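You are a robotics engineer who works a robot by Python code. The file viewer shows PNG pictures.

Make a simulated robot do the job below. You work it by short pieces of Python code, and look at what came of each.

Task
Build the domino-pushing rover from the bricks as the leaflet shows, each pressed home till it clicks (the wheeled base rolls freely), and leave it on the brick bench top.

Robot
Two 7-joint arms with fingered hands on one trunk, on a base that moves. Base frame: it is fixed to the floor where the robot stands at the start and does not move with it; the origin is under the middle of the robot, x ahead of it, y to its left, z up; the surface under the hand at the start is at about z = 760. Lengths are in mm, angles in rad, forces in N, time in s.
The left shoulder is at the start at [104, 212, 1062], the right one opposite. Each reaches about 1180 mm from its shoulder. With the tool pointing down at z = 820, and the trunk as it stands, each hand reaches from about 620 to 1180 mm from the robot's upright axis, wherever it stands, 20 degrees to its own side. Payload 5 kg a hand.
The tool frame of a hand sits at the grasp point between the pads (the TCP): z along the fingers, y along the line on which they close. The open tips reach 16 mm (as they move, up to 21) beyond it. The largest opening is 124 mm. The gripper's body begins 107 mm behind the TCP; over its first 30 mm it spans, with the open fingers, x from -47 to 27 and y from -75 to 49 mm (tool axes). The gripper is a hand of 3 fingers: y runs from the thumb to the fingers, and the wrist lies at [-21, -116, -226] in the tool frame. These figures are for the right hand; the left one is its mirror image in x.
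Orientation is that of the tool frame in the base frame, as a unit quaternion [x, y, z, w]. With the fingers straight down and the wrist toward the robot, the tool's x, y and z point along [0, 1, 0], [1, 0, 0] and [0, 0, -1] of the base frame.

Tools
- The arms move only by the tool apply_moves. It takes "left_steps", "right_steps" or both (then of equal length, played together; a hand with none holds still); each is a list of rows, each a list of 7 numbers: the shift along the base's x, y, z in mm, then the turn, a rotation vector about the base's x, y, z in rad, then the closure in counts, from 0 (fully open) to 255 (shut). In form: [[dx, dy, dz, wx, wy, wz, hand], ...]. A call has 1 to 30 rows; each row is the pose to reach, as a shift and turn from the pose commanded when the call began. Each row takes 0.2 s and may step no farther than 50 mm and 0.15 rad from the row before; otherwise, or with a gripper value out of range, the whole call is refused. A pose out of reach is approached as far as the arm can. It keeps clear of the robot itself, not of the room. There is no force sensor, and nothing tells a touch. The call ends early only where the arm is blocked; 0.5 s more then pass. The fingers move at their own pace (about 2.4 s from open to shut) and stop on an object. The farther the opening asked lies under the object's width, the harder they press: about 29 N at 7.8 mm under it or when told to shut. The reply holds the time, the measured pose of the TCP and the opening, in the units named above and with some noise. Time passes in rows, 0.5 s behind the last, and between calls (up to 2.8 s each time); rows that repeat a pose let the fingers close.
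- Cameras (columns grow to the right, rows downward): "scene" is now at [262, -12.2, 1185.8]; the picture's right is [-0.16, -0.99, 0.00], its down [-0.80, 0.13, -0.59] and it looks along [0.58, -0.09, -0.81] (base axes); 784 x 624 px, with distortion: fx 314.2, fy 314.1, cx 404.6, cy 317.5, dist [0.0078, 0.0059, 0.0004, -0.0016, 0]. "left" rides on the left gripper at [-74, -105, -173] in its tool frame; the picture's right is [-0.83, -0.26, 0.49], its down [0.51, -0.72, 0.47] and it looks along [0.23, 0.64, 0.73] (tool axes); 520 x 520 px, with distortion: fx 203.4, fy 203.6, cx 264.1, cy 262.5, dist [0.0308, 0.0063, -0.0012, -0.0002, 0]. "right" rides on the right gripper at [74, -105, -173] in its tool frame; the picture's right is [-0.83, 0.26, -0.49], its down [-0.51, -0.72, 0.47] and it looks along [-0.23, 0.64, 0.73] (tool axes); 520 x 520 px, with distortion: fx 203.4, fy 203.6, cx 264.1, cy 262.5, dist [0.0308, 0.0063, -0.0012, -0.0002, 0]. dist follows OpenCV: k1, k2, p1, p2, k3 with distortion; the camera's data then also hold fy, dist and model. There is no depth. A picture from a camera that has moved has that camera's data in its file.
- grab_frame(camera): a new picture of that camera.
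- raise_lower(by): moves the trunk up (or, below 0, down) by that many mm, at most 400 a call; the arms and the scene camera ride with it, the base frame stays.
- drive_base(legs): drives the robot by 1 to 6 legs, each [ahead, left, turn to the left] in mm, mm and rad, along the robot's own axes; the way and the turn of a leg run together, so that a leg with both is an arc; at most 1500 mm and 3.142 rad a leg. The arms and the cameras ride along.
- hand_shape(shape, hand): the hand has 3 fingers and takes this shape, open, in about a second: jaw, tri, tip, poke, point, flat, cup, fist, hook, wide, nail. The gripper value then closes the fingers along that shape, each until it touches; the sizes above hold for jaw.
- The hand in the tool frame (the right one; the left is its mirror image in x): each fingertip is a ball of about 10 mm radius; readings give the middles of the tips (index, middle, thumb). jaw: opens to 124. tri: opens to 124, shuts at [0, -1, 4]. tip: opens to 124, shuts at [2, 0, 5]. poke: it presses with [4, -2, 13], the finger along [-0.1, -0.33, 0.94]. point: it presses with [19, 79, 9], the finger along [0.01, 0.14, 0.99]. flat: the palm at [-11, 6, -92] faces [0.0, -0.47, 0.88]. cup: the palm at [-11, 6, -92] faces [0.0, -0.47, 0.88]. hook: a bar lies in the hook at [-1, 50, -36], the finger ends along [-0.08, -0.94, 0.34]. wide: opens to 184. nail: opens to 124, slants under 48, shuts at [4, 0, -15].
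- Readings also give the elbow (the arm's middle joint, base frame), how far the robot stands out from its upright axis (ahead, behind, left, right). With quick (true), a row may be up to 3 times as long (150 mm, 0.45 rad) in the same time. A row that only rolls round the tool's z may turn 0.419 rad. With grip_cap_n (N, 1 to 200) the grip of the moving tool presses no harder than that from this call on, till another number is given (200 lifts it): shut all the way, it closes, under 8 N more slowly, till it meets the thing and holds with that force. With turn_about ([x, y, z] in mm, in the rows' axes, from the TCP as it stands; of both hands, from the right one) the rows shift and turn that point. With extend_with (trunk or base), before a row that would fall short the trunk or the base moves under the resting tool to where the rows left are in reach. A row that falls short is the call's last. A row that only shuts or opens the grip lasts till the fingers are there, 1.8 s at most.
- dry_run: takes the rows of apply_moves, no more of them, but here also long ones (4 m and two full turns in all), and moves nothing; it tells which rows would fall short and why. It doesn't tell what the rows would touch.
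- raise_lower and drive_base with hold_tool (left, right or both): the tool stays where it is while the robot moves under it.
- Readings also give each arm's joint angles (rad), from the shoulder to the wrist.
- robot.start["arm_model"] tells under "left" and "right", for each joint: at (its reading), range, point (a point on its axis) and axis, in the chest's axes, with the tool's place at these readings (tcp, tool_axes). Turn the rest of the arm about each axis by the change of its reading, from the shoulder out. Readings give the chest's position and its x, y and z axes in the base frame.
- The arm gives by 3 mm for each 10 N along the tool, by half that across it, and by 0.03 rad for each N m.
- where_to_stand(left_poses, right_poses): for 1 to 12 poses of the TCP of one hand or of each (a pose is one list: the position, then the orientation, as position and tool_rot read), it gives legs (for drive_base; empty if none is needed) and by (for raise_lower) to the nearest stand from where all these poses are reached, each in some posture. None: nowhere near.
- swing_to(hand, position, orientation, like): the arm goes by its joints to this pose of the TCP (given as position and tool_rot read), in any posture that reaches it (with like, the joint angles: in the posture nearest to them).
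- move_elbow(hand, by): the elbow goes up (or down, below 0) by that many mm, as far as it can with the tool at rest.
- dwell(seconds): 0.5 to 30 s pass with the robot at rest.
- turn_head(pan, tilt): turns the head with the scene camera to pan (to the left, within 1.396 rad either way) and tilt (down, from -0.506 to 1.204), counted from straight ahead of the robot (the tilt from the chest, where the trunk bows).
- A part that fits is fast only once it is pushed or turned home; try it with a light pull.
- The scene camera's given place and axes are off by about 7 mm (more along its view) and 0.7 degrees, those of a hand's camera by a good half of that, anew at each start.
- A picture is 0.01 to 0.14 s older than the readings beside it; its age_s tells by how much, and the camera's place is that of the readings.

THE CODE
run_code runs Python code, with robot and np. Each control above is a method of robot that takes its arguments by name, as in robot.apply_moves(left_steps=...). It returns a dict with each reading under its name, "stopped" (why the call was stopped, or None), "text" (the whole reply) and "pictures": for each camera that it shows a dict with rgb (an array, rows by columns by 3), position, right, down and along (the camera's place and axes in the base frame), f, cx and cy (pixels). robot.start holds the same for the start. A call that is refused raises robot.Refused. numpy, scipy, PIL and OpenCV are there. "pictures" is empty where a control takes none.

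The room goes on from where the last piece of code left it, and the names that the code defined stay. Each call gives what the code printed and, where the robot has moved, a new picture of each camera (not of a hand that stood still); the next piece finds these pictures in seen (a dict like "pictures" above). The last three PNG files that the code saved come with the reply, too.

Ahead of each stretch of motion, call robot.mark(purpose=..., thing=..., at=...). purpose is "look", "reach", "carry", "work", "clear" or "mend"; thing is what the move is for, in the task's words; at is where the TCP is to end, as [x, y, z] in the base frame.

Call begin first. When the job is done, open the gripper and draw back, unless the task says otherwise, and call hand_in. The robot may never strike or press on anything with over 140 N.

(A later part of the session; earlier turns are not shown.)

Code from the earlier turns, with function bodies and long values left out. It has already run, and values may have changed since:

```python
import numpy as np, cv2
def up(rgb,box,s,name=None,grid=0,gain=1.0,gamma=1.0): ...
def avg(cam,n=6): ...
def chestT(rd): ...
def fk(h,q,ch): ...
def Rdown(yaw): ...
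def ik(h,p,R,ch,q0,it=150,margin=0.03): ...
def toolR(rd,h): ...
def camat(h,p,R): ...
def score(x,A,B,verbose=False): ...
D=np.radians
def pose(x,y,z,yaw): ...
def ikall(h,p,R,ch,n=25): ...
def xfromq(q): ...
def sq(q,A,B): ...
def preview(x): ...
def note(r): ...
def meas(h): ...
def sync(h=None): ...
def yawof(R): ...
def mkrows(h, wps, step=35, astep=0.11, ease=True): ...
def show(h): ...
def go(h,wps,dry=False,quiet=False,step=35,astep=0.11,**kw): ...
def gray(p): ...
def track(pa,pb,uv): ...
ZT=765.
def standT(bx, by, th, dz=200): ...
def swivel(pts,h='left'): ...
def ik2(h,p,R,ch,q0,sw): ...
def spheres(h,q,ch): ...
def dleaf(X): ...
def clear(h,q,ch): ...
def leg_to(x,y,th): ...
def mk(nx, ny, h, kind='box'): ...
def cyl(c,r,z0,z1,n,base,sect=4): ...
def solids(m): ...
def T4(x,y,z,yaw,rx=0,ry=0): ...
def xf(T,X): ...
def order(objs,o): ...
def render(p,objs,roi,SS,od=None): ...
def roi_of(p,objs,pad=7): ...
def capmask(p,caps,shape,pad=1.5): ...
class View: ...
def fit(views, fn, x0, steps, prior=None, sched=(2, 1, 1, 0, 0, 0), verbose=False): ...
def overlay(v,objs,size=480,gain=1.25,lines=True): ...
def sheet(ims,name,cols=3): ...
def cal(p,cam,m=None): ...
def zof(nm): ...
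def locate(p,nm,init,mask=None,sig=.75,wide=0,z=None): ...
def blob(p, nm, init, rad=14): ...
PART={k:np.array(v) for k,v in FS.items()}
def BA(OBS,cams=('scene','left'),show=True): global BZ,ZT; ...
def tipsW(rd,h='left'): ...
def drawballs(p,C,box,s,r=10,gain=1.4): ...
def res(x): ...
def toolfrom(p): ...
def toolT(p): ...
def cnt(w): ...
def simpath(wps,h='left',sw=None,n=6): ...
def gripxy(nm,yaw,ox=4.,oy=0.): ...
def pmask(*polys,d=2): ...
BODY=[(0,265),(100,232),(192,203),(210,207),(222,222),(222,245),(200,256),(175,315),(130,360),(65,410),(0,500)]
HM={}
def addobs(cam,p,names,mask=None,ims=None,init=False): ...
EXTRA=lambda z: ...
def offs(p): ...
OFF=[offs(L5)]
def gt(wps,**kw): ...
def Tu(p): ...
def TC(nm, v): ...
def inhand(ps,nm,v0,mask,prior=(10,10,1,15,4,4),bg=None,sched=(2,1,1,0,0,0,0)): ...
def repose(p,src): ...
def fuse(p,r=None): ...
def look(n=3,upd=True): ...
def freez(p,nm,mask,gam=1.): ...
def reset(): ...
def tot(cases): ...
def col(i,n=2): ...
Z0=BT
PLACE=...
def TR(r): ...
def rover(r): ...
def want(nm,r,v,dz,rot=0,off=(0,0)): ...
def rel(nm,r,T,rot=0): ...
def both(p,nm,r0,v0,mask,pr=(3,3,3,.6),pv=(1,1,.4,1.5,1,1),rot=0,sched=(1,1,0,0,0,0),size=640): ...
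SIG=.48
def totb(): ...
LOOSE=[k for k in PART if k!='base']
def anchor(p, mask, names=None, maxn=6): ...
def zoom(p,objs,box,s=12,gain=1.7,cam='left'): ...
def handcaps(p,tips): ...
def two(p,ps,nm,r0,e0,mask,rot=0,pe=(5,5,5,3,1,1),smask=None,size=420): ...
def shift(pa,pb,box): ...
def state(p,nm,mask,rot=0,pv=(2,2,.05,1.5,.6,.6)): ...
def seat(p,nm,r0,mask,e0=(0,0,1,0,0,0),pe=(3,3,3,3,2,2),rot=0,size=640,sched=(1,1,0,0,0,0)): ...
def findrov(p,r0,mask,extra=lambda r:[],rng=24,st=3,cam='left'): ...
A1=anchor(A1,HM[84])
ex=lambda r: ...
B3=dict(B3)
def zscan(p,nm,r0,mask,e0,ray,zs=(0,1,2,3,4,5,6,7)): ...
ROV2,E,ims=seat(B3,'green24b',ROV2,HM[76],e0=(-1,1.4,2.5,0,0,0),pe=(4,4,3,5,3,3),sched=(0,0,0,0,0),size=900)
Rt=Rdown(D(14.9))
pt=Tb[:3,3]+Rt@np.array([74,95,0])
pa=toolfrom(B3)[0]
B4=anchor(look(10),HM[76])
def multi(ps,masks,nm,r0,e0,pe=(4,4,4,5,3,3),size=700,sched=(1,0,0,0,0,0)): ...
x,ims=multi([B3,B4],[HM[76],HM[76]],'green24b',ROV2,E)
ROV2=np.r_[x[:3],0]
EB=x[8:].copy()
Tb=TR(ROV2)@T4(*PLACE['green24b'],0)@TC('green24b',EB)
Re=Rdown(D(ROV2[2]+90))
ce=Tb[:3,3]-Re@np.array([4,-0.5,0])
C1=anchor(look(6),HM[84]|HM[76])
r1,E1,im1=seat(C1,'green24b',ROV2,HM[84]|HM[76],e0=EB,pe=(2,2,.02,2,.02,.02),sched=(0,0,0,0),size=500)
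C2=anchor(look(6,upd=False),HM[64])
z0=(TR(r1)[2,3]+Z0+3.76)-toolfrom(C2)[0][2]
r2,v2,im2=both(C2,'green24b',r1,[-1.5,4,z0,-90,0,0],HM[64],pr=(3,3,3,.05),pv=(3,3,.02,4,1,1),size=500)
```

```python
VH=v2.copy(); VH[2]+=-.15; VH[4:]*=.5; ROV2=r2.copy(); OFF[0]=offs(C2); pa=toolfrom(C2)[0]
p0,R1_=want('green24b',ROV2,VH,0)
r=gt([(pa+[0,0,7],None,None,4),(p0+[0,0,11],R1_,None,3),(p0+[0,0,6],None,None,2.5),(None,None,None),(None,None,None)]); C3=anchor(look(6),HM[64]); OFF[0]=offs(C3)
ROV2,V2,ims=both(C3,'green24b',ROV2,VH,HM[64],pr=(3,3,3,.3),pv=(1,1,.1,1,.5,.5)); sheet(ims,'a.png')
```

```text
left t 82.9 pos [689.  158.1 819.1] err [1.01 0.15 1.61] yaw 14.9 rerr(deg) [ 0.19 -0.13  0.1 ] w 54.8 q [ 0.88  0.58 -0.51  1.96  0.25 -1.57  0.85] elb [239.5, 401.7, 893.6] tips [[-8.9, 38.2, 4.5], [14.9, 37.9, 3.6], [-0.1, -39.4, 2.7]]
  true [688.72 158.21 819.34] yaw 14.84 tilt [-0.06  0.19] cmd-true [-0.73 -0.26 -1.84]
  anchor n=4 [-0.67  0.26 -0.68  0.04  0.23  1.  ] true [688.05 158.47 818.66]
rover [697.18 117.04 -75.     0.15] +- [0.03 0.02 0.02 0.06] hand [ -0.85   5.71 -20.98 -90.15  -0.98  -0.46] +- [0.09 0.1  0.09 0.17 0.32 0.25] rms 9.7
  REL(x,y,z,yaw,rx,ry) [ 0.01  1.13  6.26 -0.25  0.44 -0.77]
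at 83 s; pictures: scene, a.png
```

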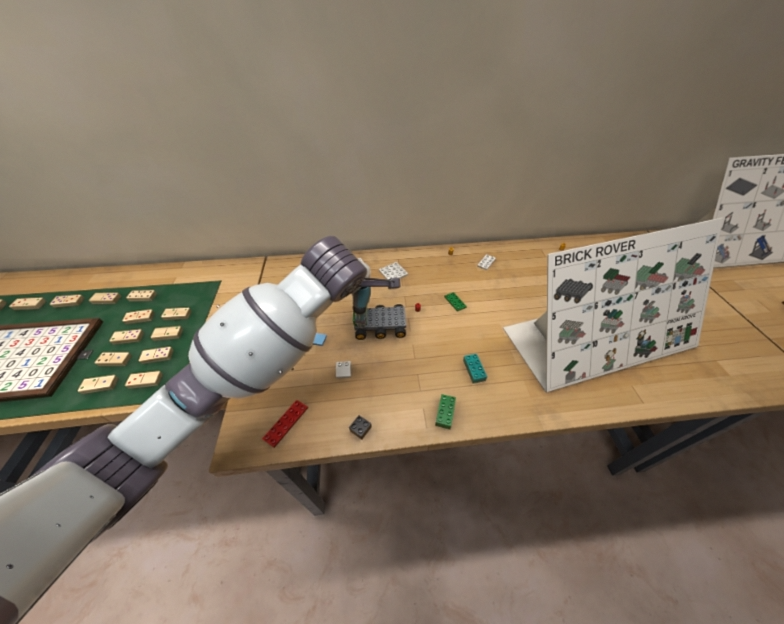

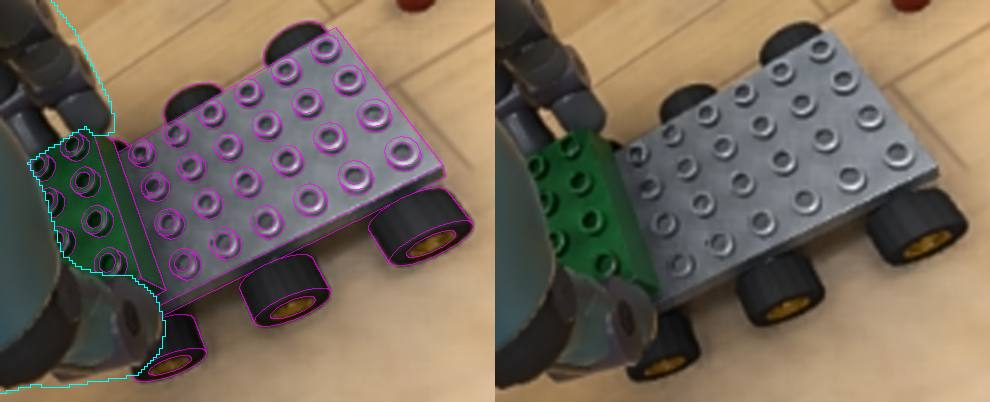

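```python
def nudge(nm,mask,dz,rot=0,pv=(1,1,.1,1,.5,.5),hold=1,n=5):
    global ROV2,V2,VH,PIC,IMS
    p0,R1_=want(nm,ROV2,VH,dz,rot)
    r=gt([(p0,R1_,None,2.5)]+[(None,None,None)]*hold,quiet=True); PIC=anchor(look(n),mask); OFF[0]=offs(PIC)
    ROV2,V2,IMS=both(PIC,nm,ROV2,VH,mask,pr=(3,3,3,.3),pv=pv,rot=rot); VH=.6*V2+.4*VH
    return rel(nm,ROV2,Tu(PIC)@TC(nm,VH),rot)
VH=.6*V2+.4*VH
for k in range(3):
    e=nudge('green24b',HM[64],5.0); print('==>',e)
    if np.hypot(e[0],e[1])<.35 and abs(e[3])<.4: break
```

```text
true [687.23 157.07 817.64] yaw 14.82 tilt [-0.44  0.45] cmd-true [-0.04  0.3  -1.46]
  anchor n=4 [ 0.48  0.71 -0.49  0.22  0.22  1.24] true [687.72 157.77 817.15]
rover [697.02 117.08 -74.98   0.21] +- [0.03 0.02 0.02 0.06] hand [ -0.88   5.48 -20.99 -89.24  -0.92  -0.58] +- [0.11 0.1  0.09 0.21 0.34 0.27] rms 10.2
  REL(x,y,z,yaw,rx,ry) [ 0.75  0.68  4.71  0.63  0.25 -0.35]
==> [ 0.6   0.65  4.72  0.33  0.17 -0.28]
  true [686.99 156.94 817.49] yaw 14.80 tilt [-0.45  0.45] cmd-true [-0.53  0.74 -1.06]
  anchor n=4 [ 0.1   0.79 -0.29  0.03  0.07  1.42] true [687.1  157.73 817.2 ]
rover [697.03 117.02 -74.99   0.27] +- [0.03 0.02 0.02 0.06] hand [ -0.89   5.38 -21.   -89.2   -1.09  -0.62] +- [0.1  0.1  0.09 0.21 0.34 0.25] rms 9.6
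  REL(x,y,z,yaw,rx,ry) [ 0.69  0.05  4.69  0.67  0.29 -0.53]
==> [ 0.58  0.04  4.7   0.54  0.24 -0.43]
  true [686.9  157.55 818.55] yaw 14.01 tilt [-0.95  1.23] cmd-true [-0.55  0.52 -1.85]
  anchor n=4 [ 0.05  0.43 -0.33 -0.09 -0.2   0.68] true [686.95 157.98 818.22]
rover [697.11 116.95 -74.99   0.24] +- [0.03 0.02 0.02 0.06] hand [ -0.9    5.36 -20.98 -89.26  -1.15  -0.59] +- [0.1  0.1  0.09 0.2  0.34 0.25] rms 9.4
  REL(x,y,z,yaw,rx,ry) [ 0.03 -0.12  5.86 -0.23 -0.03  0.27]
==> [-0.03 -0.11  5.85 -0.26 -0.03  0.33]
at 85 s; pictures: scene
```

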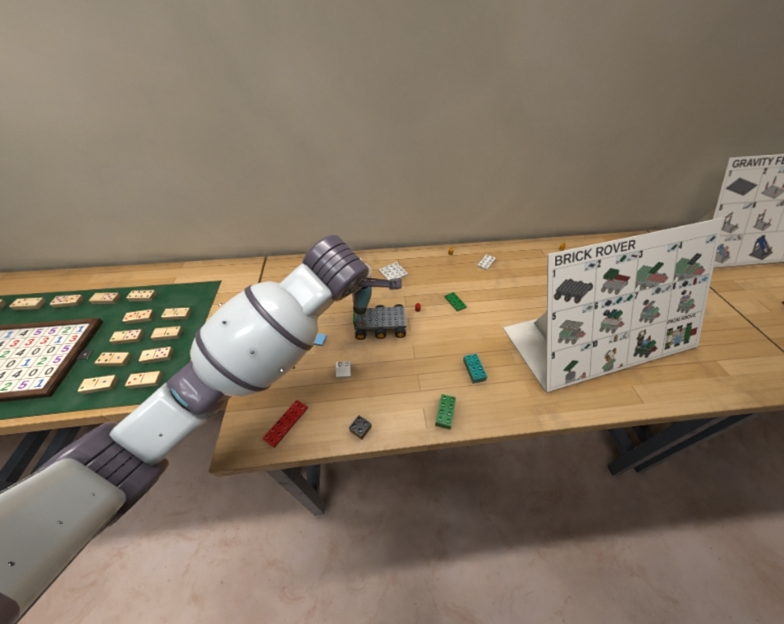

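```python
pa,Ra=toolfrom(PIC); robot.mark(purpose='work',thing='green 2x4 brick',at=[float(pa[0]),float(pa[1]),812.4]); CS=[]
for dz in(-3.5,-11):
    r=gt([(pa+[0,0,dz],None,None,1.2 if dz>-5 else 2.5)],quiet=True); p=anchor(look(5,upd=False),HM[64]); CS.append(p)
    ROV2,V2,ims=both(p,'green24b',ROV2,VH,HM[64],pr=(3,3,3,.3),pv=(2,2,.3,2,2,2)); print()
sheet([np.array(up(q_['rgb'],(230,240,390,370),4.5,gain=1.6)) for q_ in CS],'a.png')
```

```text
true [687.42 157.88 815.73] yaw 14.00 tilt [-0.89  1.26] cmd-true [-1.07  0.2  -2.54]
  anchor n=4 [-0.4   0.28 -0.63 -0.07  0.04  0.89] true [687.02 158.16 815.1 ]
rover [696.88 116.84 -74.91   0.22] +- [0.03 0.02 0.02 0.06] hand [ -0.76   5.43 -21.03 -89.22  -1.4   -0.64] +- [0.16 0.14 0.21 0.23 0.47 0.32] rms 9.6
  REL(x,y,z,yaw,rx,ry) [-0.19  0.48  2.7  -0.26  0.08  0.03]

  true [687.07 157.29 814.65] yaw 13.98 tilt [-0.68  1.23] cmd-true [-0.72  0.78 -8.95]
  anchor n=4 [ 0.04  0.63 -0.78  0.17  0.22  1.57] true [687.1  157.92 813.87]
rover [696.87 116.94 -74.92   0.18] +- [0.03 0.02 0.02 0.06] hand [ -0.5    5.82 -20.96 -89.19  -0.69  -0.84] +- [0.17 0.15 0.2  0.23 0.49 0.34] rms 9.8
  REL(x,y,z,yaw,rx,ry) [-0.32  0.86  1.58 -0.22  0.48  0.67]
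at 87 s; pictures: scene, left, a.png
```

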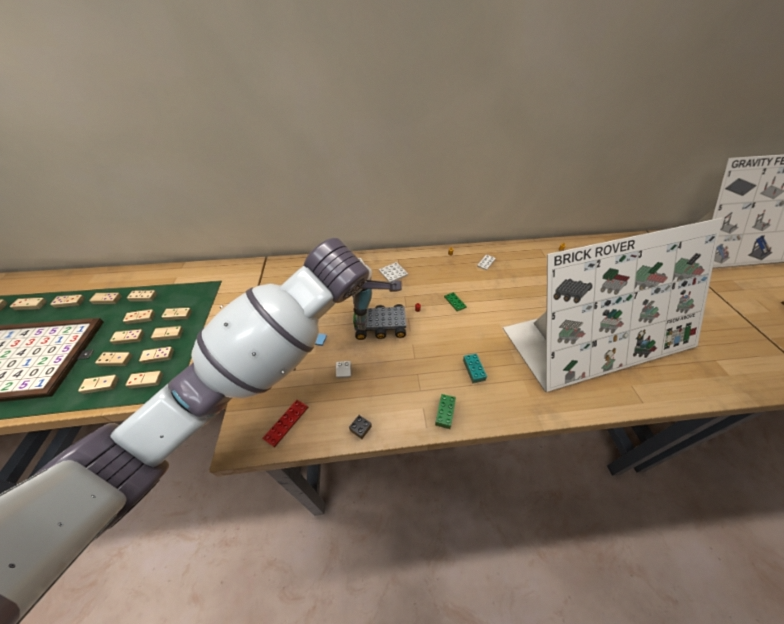

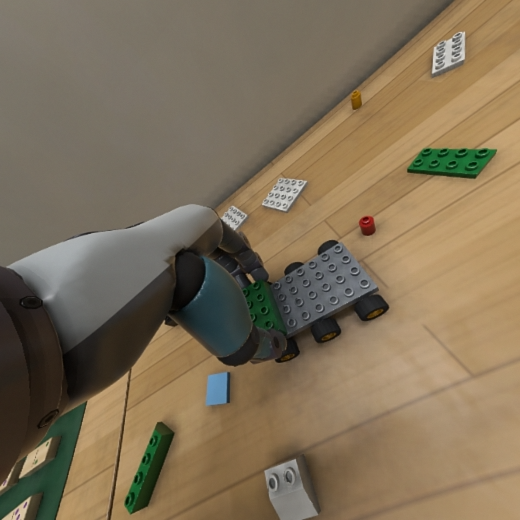

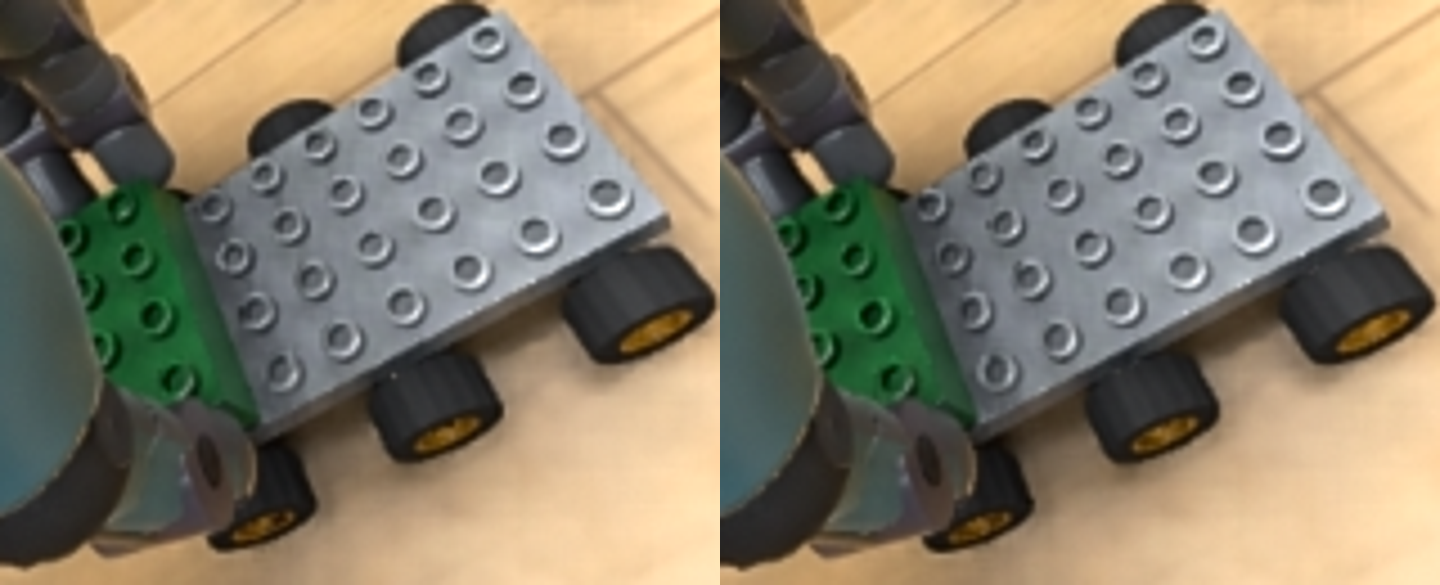

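```python
for dz in(-16,-21):
    r=gt([(pa+[0,0,dz],None,None,2.5)],quiet=True); p=anchor(look(5,upd=False),HM[64]); CS.append(p)
    ROV2,V2,ims=both(p,'green24b',ROV2,V2,HM[64],pr=(3,3,3,.3),pv=(2,2,1,2,2,2))
    _=seat(p,'green24b',ROV2,HM[64],e0=(0,0,3,0,0,0),pe=(.05,.05,4,1,1,1),sched=(0,0,0,0)); print()
    if toolfrom(p)[0][2]<812.3: break
sheet([np.array(up(q_['rgb'],(235,265,315,350),6,gain=1.6)) for q_ in [C2]+CS],'a.png')
```

```text
true [686.7  156.4  811.81] yaw 14.11 tilt [-0.59  1.26] cmd-true [ -0.35   1.68 -11.12]
  anchor n=4 [ 0.44  0.73 -0.8   0.33  0.12  0.78] true [687.13 157.13 811.01]
rover [696.78 116.85 -74.94   0.12] +- [0.03 0.02 0.02 0.06] hand [ -1.11   5.94 -19.62 -89.46   0.17  -0.48] +- [0.2  0.15 0.29 0.23 0.47 0.36] rms 10.0
  REL(x,y,z,yaw,rx,ry) [ 0.14  0.13  0.13 -0.38  0.23  1.55]
rover [696.78 116.84 -74.94   0.12] SEAT green24b [ 0.04  0.02 -0.01  0.01 -0.43  1.16] +- [0.05 0.05 0.17 0.23 0.31 0.39] rms 10.1
at 88 s; pictures: scene, a.png
```

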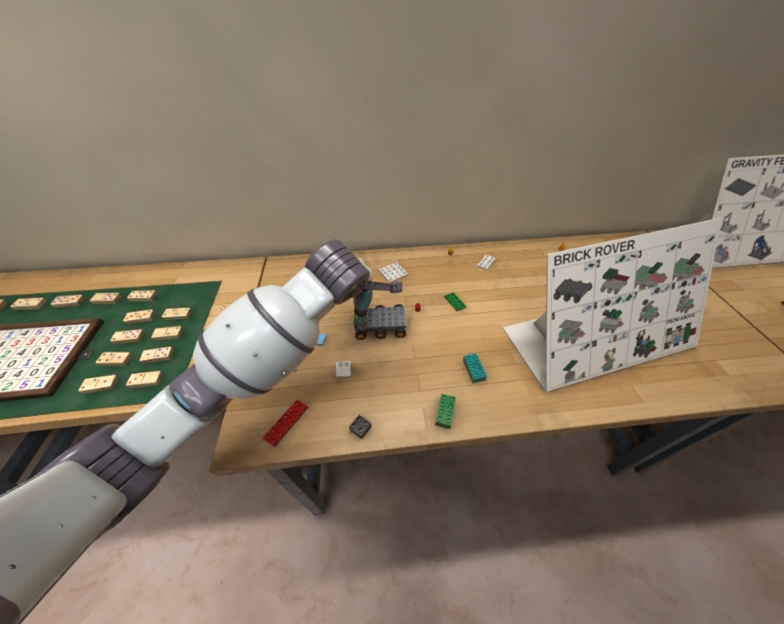

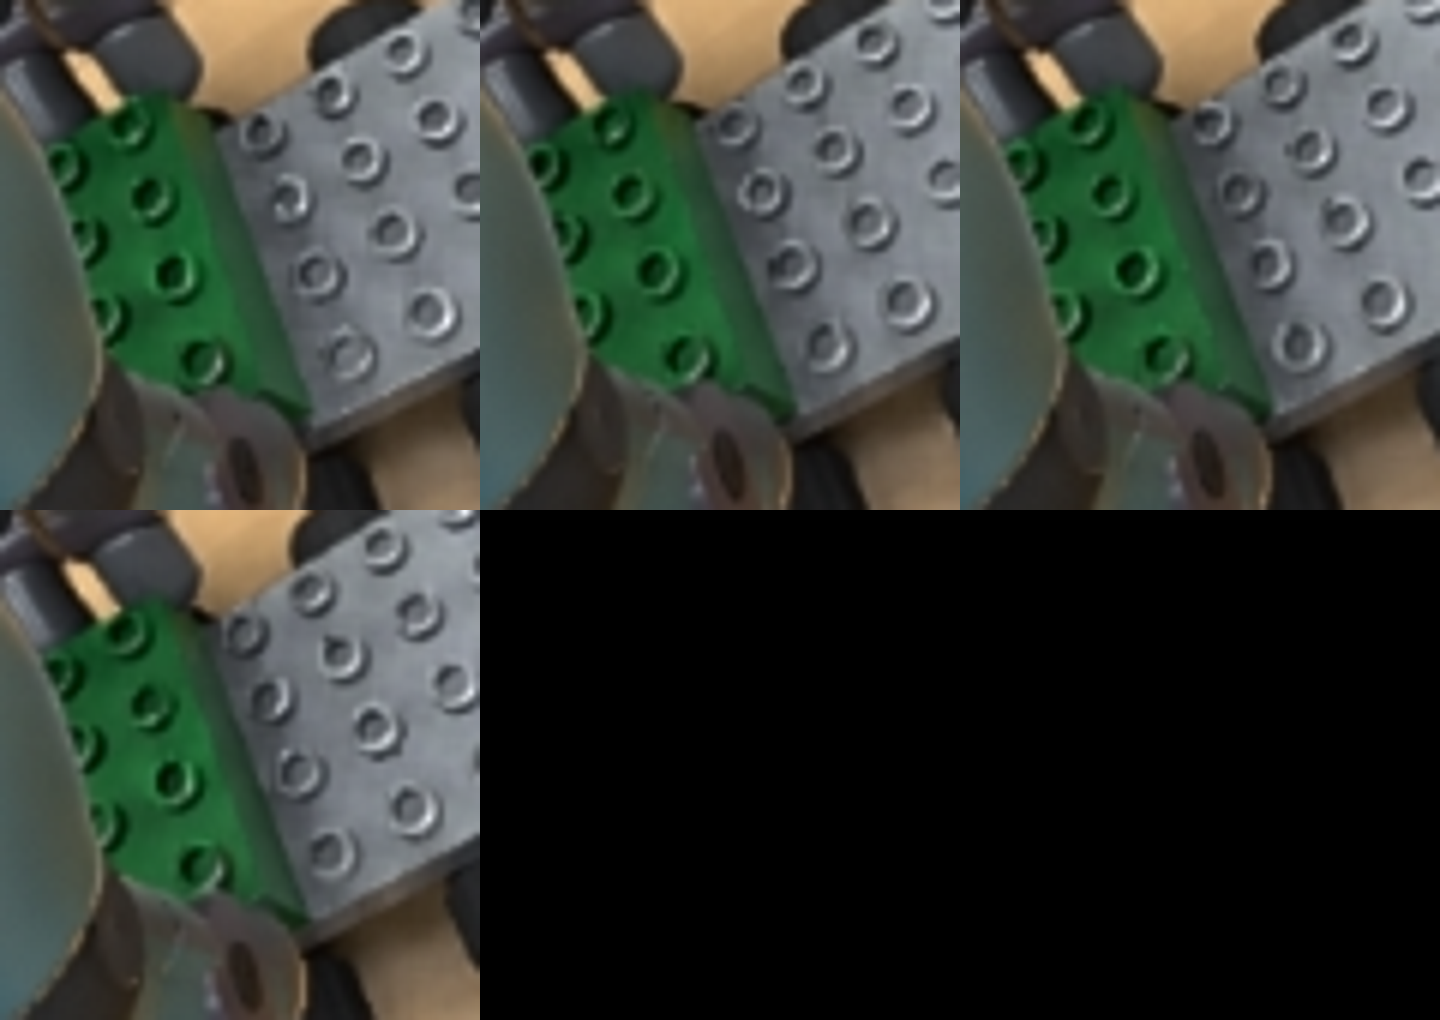

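```python
r=gt([(pa+[0,0,-7],None,None,4.5),(pa+[0,0,-3],None,None,2)],quiet=True); p=anchor(look(5,upd=False),HM[64]); CP=p
def free6(p,objsf,r0,mask,size=600,e0=(0,0,0)):
    fn=lambda x,k:[(n,TR(x[:4])@T4(0,0,0,0,D(x[4]),D(x[5]))@T) for n,T in objsf]
    x0=np.r_[r0[:3],e0]; vw=View(cal(p,'left'),fn(x0,0),mask=mask,sig=SIG,pad=8,SS=5)
    x,sd=fit([vw],fn,x0,(.3,.3,.3,.3,.5,.5),prior=(5,5,3,4,3,4),sched=(2,1,1,0,0,0,0)); print('rover x,y,yaw,dz,roll,pitch',x,'rms %.1f'%vw.rms); return x,[overlay(vw,fn(x,0),size,1.5)]
BUILT=['green24b']; loc=lambda:[('base',np.eye(4))]+[(n,T4(*PLACE[n],0)) for n in BUILT]
x,ims=free6(p,loc(),ROV2,HM[64]); sheet(ims,'a.png')
for nm,box in(('brick',(250,285,280,325)),('rover',(280,285,310,325))):
    print(nm,shift(CS[-1],p,box))
```

```text
true [687.48 156.95 813.95] yaw 14.00 tilt [-0.89  1.33] cmd-true [-1.14  1.13 -0.25]
  anchor n=4 [-0.24  0.99 -0.05  0.26  0.19  1.02] true [687.24 157.94 813.9 ]
rover x,y,yaw,dz,roll,pitch [696.54 117.1  -75.65   3.02  -0.36  -1.58] rms 9.8
brick [0.16 0.28]
rover [0.18 0.18]
at 89 s; pictures: scene, left, a.png
```

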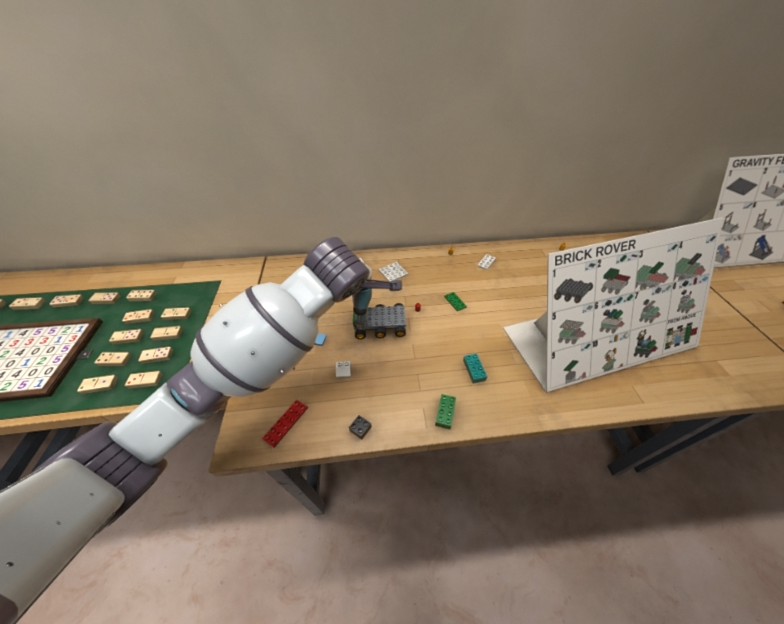

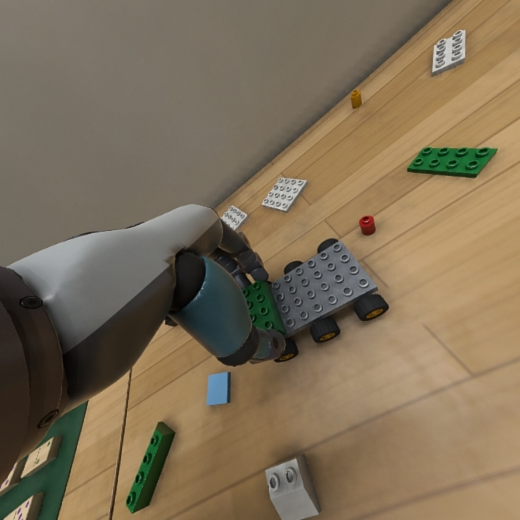

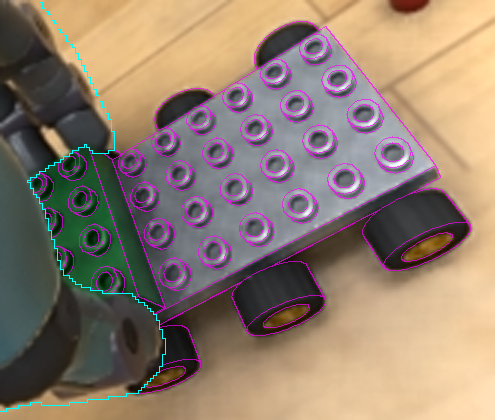

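```python
robot.mark(purpose='clear',thing='green 2x4 brick',at=[float(pa[0]),float(pa[1]),845.])
r=gt([(pa+[0,0,-6.8],Rdown(D(14.5)),None,2),(None,None,cnt(82)),(np.r_[pa[:2],835],None,None,10)],quiet=True); D1=anchor(look(5),HM[84]); OFF[0]=offs(D1)
def rovfit(p,mask,rng=15,size=500):
    r0=findrov(p,ROV2,mask,rng=rng)
    fn=lambda x,k:rover(x); vw=View(cal(p,'left'),fn(r0,0),mask=mask,sig=SIG,pad=8,SS=5)
    x,sd=fit([vw],fn,r0,(.3,.3,.3,.3),prior=(5,5,3,.4),sched=(2,1,0,0,0)); print('rover',x,'rms %.1f'%vw.rms); return x,[overlay(vw,fn(x,0),size,1.4)]
ROV2,ims=rovfit(D1,HM[84])
nm='green24a'; xy,Rg=gripxy(nm,PART[nm][2]-90,4,-.7)
robot.mark(purpose='reach',thing='second green 2x4 brick',at=[float(xy[0]),float(xy[1]),779.])
wps=[(np.r_[pa[:2]+[-30,-30],855],None,None,30),(np.r_[xy,825],Rg,cnt(86),35)]
simpath(wps); r=gt(wps); G1=anchor(look(5),HM[84]|HM[90],[k for k in LOOSE if k!=nm]); OFF[0]=offs(G1)
v,sd,vw,ob=locate(cal(G1,'left'),nm,PART[nm],mask=HM[84]|HM[90],sig=SIG); print(v,PART[nm]); sheet(ims+[overlay(vw,ob,500)],'a.png')
```

```text
true [686.56 156.84 833.63] yaw 14.31 tilt [-0.33 -0.21] cmd-true [-0.21  1.23 -0.15]
  anchor n=5 [ 0.55  1.04 -0.22 -0.11 -0.44  0.4 ] true [687.12 157.88 833.41]
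  roll search [(0.159, 0.0), (0.308, -3.0), (0.319, 3.0), (0.397, 6.0)]
rover [697.07 117.23 -75.49  -0.4 ] rms 10.3
  sim [656.95 127.98 855.  ] True [ 0.9   0.57 -0.52  2.07  0.26 -1.69  0.88] sw 42 leaf/wall/bench [269. 232.  65.]
  sim [491.34 -77.47 825.  ] True [ 0.94  0.47 -1.01  2.3   0.12 -1.78  1.06] sw 43 leaf/wall/bench [184. 300.  40.]
left t 94.2 pos [492.1 -77.4 824.6] err [ 1.53 -0.12 -0.46] yaw -3.2 rerr(deg) [ 0.1  -0.01  0.24] w 85.1 q [ 0.81  0.39 -0.88  2.3   0.02 -1.8   0.91] elb [219.7, 304.0, 837.7] tips [[-9.1, 52.8, 5.0], [16.8, 51.6, 3.6], [-0.4, -54.1, 2.5]]
  true [492.21 -76.91 824.97] yaw -3.20 tilt [0.17 0.08] cmd-true [-1.63 -0.37  0.09]
  anchor n=4 [-0.21 -0.16  0.65 -0.13 -0.07 -0.24] true [491.99 -77.06 825.62]
[490.83 -73.13  86.45] [490.89 -73.43  86.41]
at 94 s; pictures: scene, left, a.png
```

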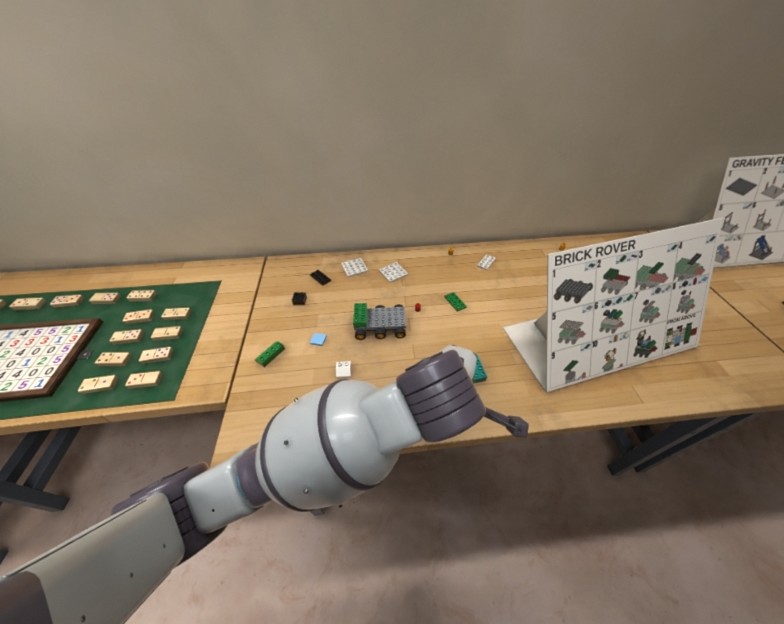

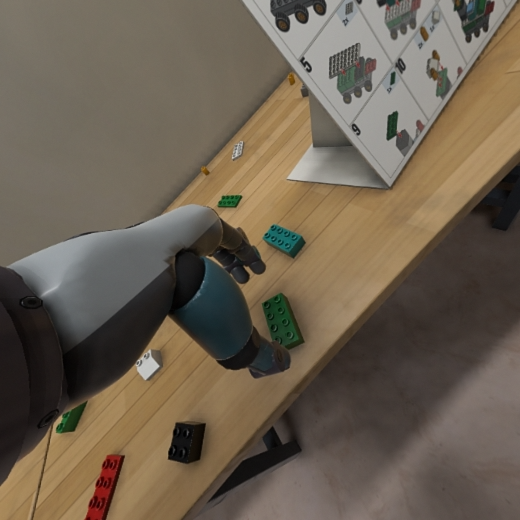

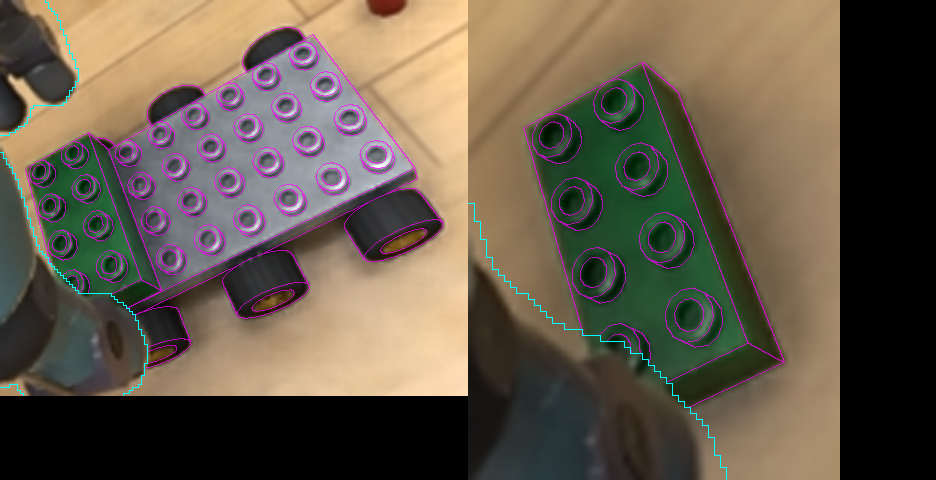

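```python
def pickdown(nm,v,yaw,zt,ox=4.,oy=-.7,mask0=None,grip=255,mid=None,**kw):
    global P1,P2
    R=Rdown(D(yaw)); xy=v[:2]-(R@np.array([ox,oy,0]))[:2]; z=ZT+zt; others=[k for k in LOOSE if k!=nm]
    gt([(np.r_[xy,z+12],R,mid,14),(np.r_[xy,z],None,None,6)],quiet=True); P1=anchor(look(4),mask0,others); OFF[0]=offs(P1)
    return xy,R
PART[nm][:]=v
xy,Rg=pickdown(nm,v,v[2]-90,20.5,mask0=HM[84]|HM[90])
zt=ZT-toolfrom(P1)[0][2]; v1,im1=inhand([P1],nm,[-.7,4,zt,-90,0,0],HM[84],(5,5,1,5,.02,.02)); print(zt)
r=gt([(None,None,255),(None,None,None)]); P2=look(4,upd=False)
r=gt([(np.r_[xy,790],None,None,6),(np.r_[xy+[8,8],815],None,None,25)]); P3=look(5); LOOSE.remove(nm)
v2,im2=inhand([P2],nm,[-1,4,zt,-90,0,0],HM[64],(5,5,.02,5,.02,.02)); v3,im3=inhand([P3],nm,v2,HM[64],(3,3,.02,4,.02,.02)); v4,im4=inhand([P3],nm,v2,HM[64],(3,3,2,4,2,2)); sheet(im1+im2+im3,'a.png')
```

```text
true [491.45 -77.77 779.61] yaw -3.72 tilt [0.21 0.06] cmd-true [-1.59  0.39 -0.8 ]
  anchor n=3 [-0.4   0.2   0.78  0.53  0.28 -0.11] true [491.06 -77.57 780.39]
inhand green24a [ -0.59   4.5  -21.38 -89.87  -0.     0.  ] +- [0.11 0.08 0.17 0.09 0.02 0.02] rms [6.0]
-21.513984898602416
left t 97.5 pos [491.3 -77.6 779. ] err [ 1.44 -0.22  0.19] yaw -3.6 rerr(deg) [ 0.17 -0.35  0.17] w 54.5 q [ 0.76  0.41 -0.91  2.25 -0.01 -1.69  0.93] elb [196.8, 317.3, 829.3] tips [[-8.0, 36.2, 4.8], [15.1, 36.7, 5.0], [0.1, -40.1, 4.5]]
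  true [491.4  -77.67 779.53] yaw -3.71 tilt [0.21 0.06] cmd-true [-1.54  0.29 -0.72]
left t 98.7 pos [498.2 -70.8 814.2] err [ 0.12 -1.82  0.78] yaw -3.7 rerr(deg) [-0.14  0.14  0.09] w 54.5 q [ 0.8   0.41 -0.87  2.28  0.04 -1.75  0.9 ] elb [214.6, 316.9, 838.4] tips [[-8.0, 36.2, 4.8], [15.0, 37.9, 5.5], [0.1, -40.1, 4.5]]
  true [498.29 -70.5  813.84] yaw -3.75 tilt [-0.19 -0.19] cmd-true [-0.21  1.52 -0.42]
inhand green24a [ -1.07   5.05 -21.51 -90.6   -0.    -0.  ] +- [0.05 0.04 0.02 0.11 0.02 0.02] rms [6.0]
inhand green24a [ -1.13   5.07 -21.51 -90.65  -0.01  -0.  ] +- [0.05 0.04 0.02 0.11 0.02 0.02] rms [6.0]
inhand green24a [ -0.99   5.02 -21.65 -90.73  -0.73  -0.37] +- [0.16 0.11 0.23 0.13 0.26 0.24] rms [5.9]
at 99 s; pictures: scene, left, a.png
```

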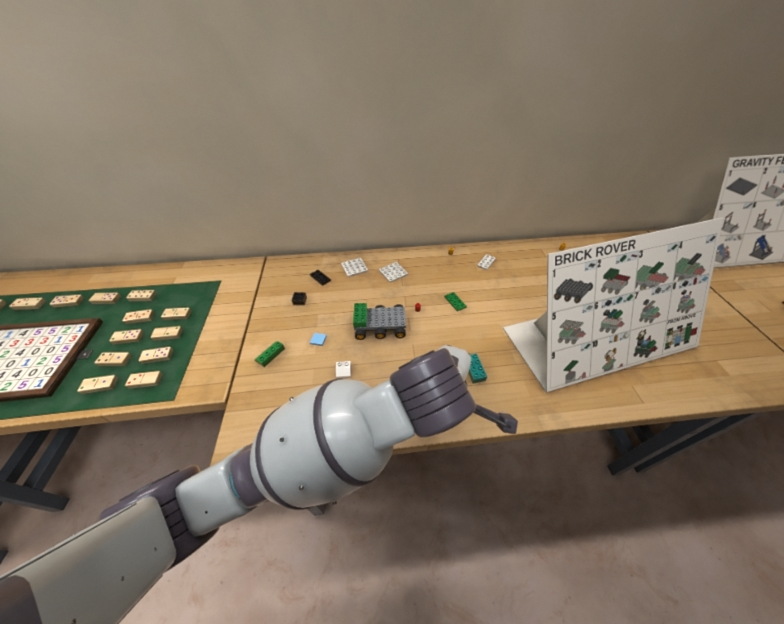

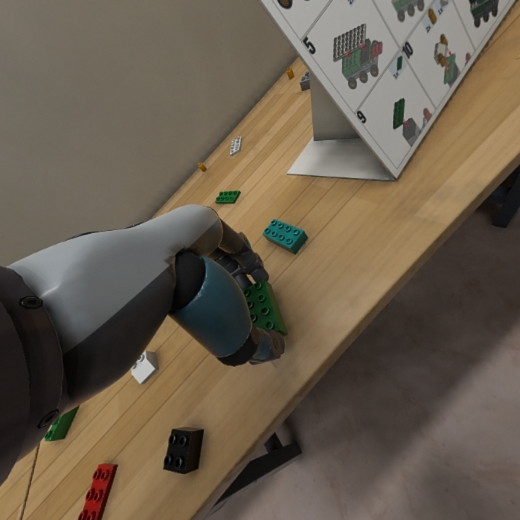

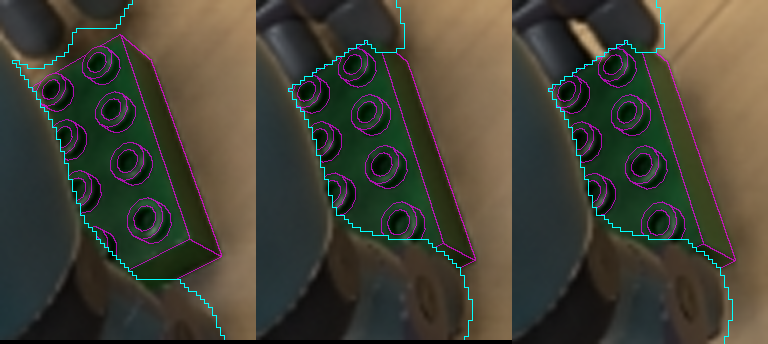

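```python
VH=np.array([-1.13,5.07,-21.45,-90.65,0,0]); OFF[0]=offs(P3)
p1,R1_=want(nm,ROV2,VH,8,off=(2.5,0)); robot.mark(purpose='carry',thing='second green 2x4 brick',at=[float(p1[0]),float(p1[1]),812.8])
ux=TR(ROV2)[:3,0]
r=gt([(np.r_[xy+[60,60],840],None,None,35),(p1+ux*6+[0,0,22],R1_,None,35),(p1+ux*1.5+[0,0,10],None,None,12),(p1,None,None,5),(None,None,None)],quiet=True)
PIC=anchor(look(5),HM[64]); OFF[0]=offs(PIC); PV=(.5,.5,.05,.6,.1,.1)
ROV2,V2,IMS=both(PIC,nm,ROV2,VH,HM[64],pr=(3,3,3,.3),pv=PV); sheet(IMS,'a.png')
```

```text
true [695.69 126.24 821.08] yaw 15.29 tilt [0.12 0.08] cmd-true [ 0.21  0.98 -1.16]
  anchor n=4 [ 0.14  0.29  0.03 -0.54 -0.55  1.45] true [695.83 126.54 821.11]
rover [696.05 117.14 -75.43   0.55] +- [0.03 0.03 0.02 0.07] hand [ -1.07   4.62 -21.46 -89.74  -0.01  -0.03] +- [0.07 0.06 0.05 0.15 0.1  0.09] rms 8.8
  REL(x,y,z,yaw,rx,ry) [ 2.24  1.08  7.81  1.06  0.19 -0.01]
at 102 s; pictures: scene, left, a.png
```

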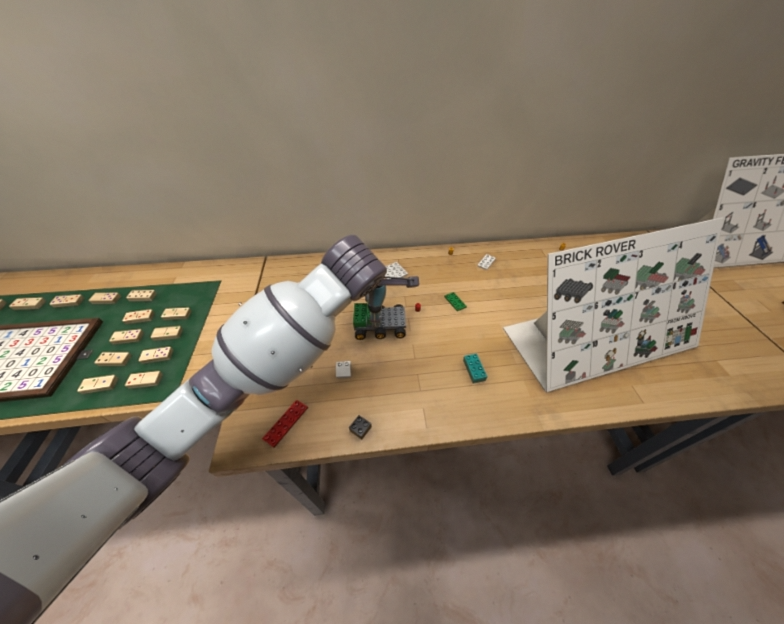

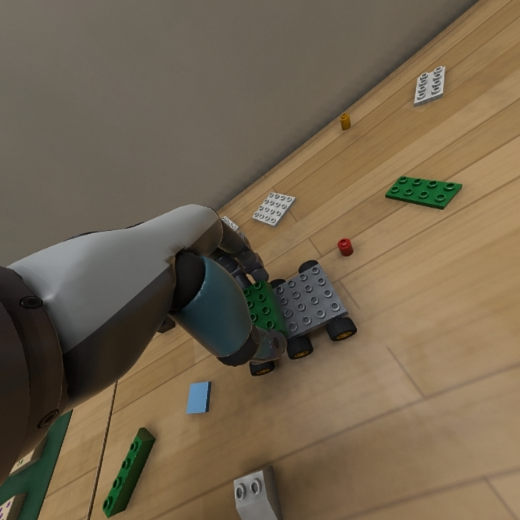

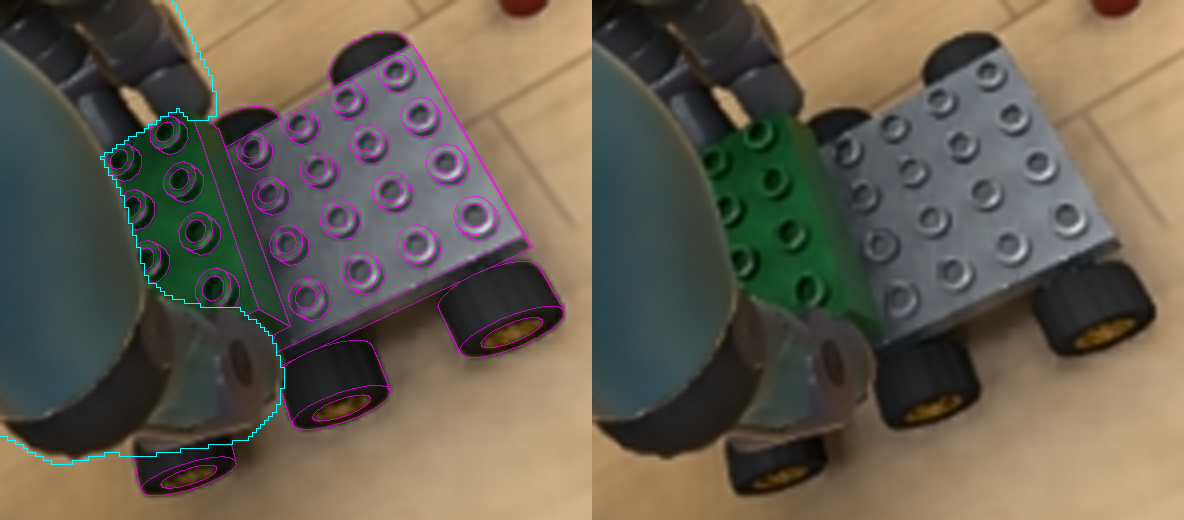

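```python
ob=[(nm,Tu(PIC)@TC(nm,VH))]; ob3=[(nm,Tu(P3)@TC(nm,VH))]; box=(238,270,294,340)
sheet([zoom(P3,ob3,box,11,2.0)[0],zoom(PIC,ob,box,11,1.7)[0]],'a.png')
for b in((251,283,264,304),(254,303,270,328),(243,258,264,278),(256,333,284,358)): print(b,shift(P3,PIC,b))
```

```text
(251, 283, 264, 304) [-0.08 -0.24]
(254, 303, 270, 328) [ 0.63 -0.21]
(243, 258, 264, 278) [-0.19 -0.35]
(256, 333, 284, 358) [ 0.79 -0.64]
at 102 s; pictures: a.png
```

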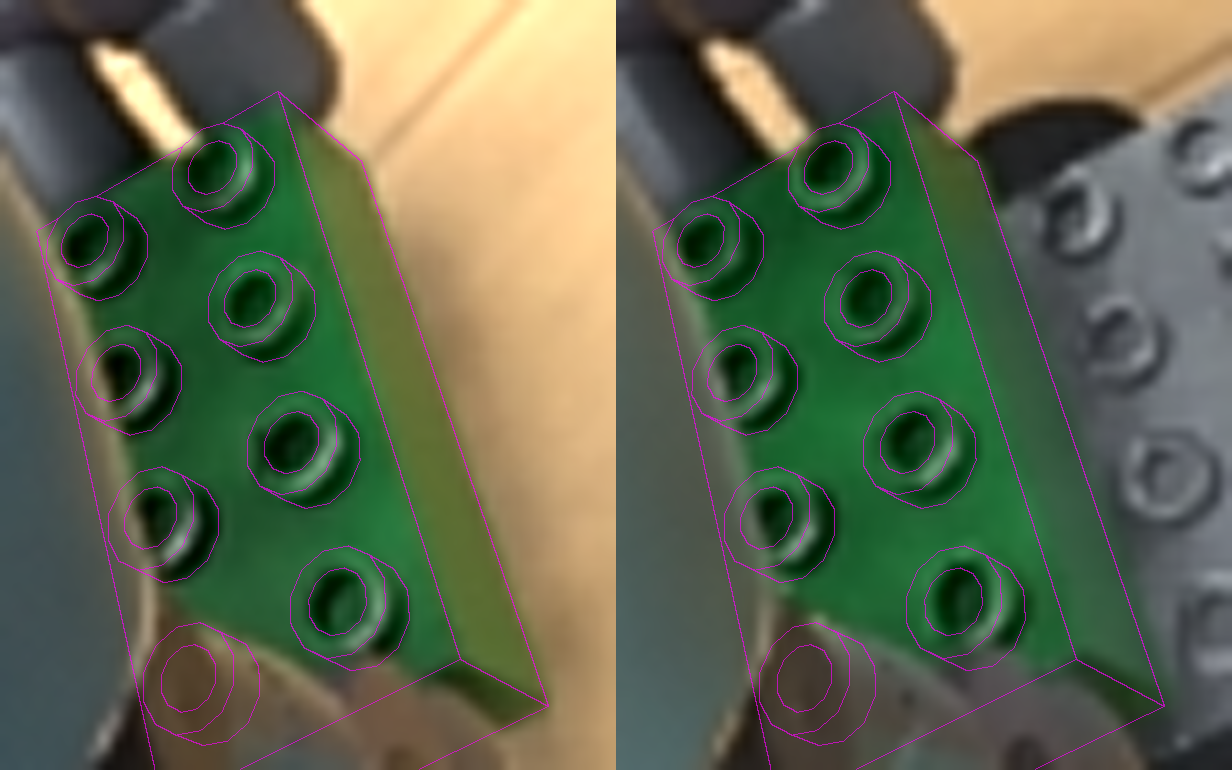

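```python
def nudge(nm,mask,dz,rot=0,pv=(1,1,.05,1.5,.1,.1),hold=1,n=5,off=(0,0),rng=0):
    global ROV2,V2,VH,PIC,IMS
    p0,R1_=want(nm,ROV2,VH,dz,rot,off)
    r=gt([(p0,R1_,None,2.5)]+[(None,None,None)]*hold,quiet=True); PIC=anchor(look(n),mask); OFF[0]=offs(PIC)
    if rng: ROV2=findrov(PIC,ROV2,mask,lambda r:[(nm,Tu(PIC)@TC(nm,VH))],rng=rng)
    ROV2,V2,IMS=both(PIC,nm,ROV2,VH,mask,pr=(3,3,3,.15),pv=pv,rot=rot); VH=.75*V2+.25*VH
    return rel(nm,ROV2,Tu(PIC)@TC(nm,VH),rot)
def align(nm,mask,dz=5.5,tol=.35,toly=.45,nmax=3,**kw):
    for k in range(nmax):
        e=nudge(nm,mask,dz,**kw); print('==>',e)
        if np.hypot(e[0],e[1])<tol and abs(e[3])<toly: return e
    return e
ROV2,V2,IMS=both(PIC,nm,ROV2,VH,HM[64],pr=(3,3,3,.15),pv=(1,1,.05,1.5,.1,.1)); VH=V2.copy()
e=align(nm,HM[64],rng=6); sheet(IMS,'a.png')
```

```text
rover [696.09 117.18 -75.43   0.42] +- [0.03 0.03 0.03 0.07] hand [ -1.07   4.62 -21.46 -89.68  -0.01  -0.04] +- [0.07 0.06 0.05 0.16 0.1  0.09] rms 8.9
  REL(x,y,z,yaw,rx,ry) [ 2.27  1.03  7.94  1.12  0.2  -0.01]
  true [694.53 127.46 818.19] yaw 13.74 tilt [0.28 0.07] cmd-true [-0.21  1.68 -0.72]
  anchor n=4 [ 0.15  1.17 -0.07  0.24  0.18  1.52] true [694.69 128.63 818.12]
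  roll search [(0.117, 0.0), (0.24, -3.0), (0.259, 3.0), (0.316, -6.0)]
rover [696.08 117.41 -75.42   0.21] +- [0.03 0.03 0.02 0.06] hand [ -1.06   4.61 -21.47 -89.77  -0.04  -0.07] +- [0.07 0.07 0.05 0.16 0.1  0.09] rms 9.2
  REL(x,y,z,yaw,rx,ry) [ 0.17  0.6   5.15 -0.52  0.35 -0.03]
==> [ 0.17  0.6   5.15 -0.5   0.34 -0.02]
  true [694.39 129.1  819.14] yaw 14.28 tilt [-0.24 -0.06] cmd-true [-0.53  0.09 -1.33]
  anchor n=4 [-0.01  0.36  0.03 -0.01 -0.03  0.88] true [694.38 129.46 819.17]
  roll search [(0.164, 0.0), (0.197, -3.0), (0.293, 3.0), (0.307, -6.0)]
rover [695.82 118.61 -75.41   0.12] +- [0.03 0.03 0.02 0.07] hand [ -0.99   5.07 -21.46 -90.49  -0.05  -0.08] +- [0.07 0.06 0.05 0.16 0.1  0.09] rms 9.1
  REL(x,y,z,yaw,rx,ry) [ 0.07  0.29  6.3  -0.75 -0.17 -0.05]
==> [ 0.18  0.27  6.3  -0.56 -0.17 -0.05]
  true [694.43 128.79 818.92] yaw 14.78 tilt [-0.24 -0.01] cmd-true [-0.88  0.5  -1.91]
  anchor n=4 [-0.11  0.67 -0.58  0.05  0.18  1.26] true [694.31 129.46 818.34]
  roll search [(0.106, 0.0), (0.238, -3.0), (0.249, 3.0), (0.305, -6.0)]
rover [695.71 118.65 -75.42   0.35] +- [0.03 0.03 0.02 0.06] hand [ -0.98   5.13 -21.46 -90.55  -0.07  -0.08] +- [0.07 0.06 0.05 0.16 0.1  0.09] rms 8.9
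  REL(x,y,z,yaw,rx,ry) [ 0.05  0.29  5.25 -0.27 -0.17 -0.02]
==> [ 0.09  0.28  5.25 -0.21 -0.17 -0.01]
at 104 s; pictures: scene, a.png
```

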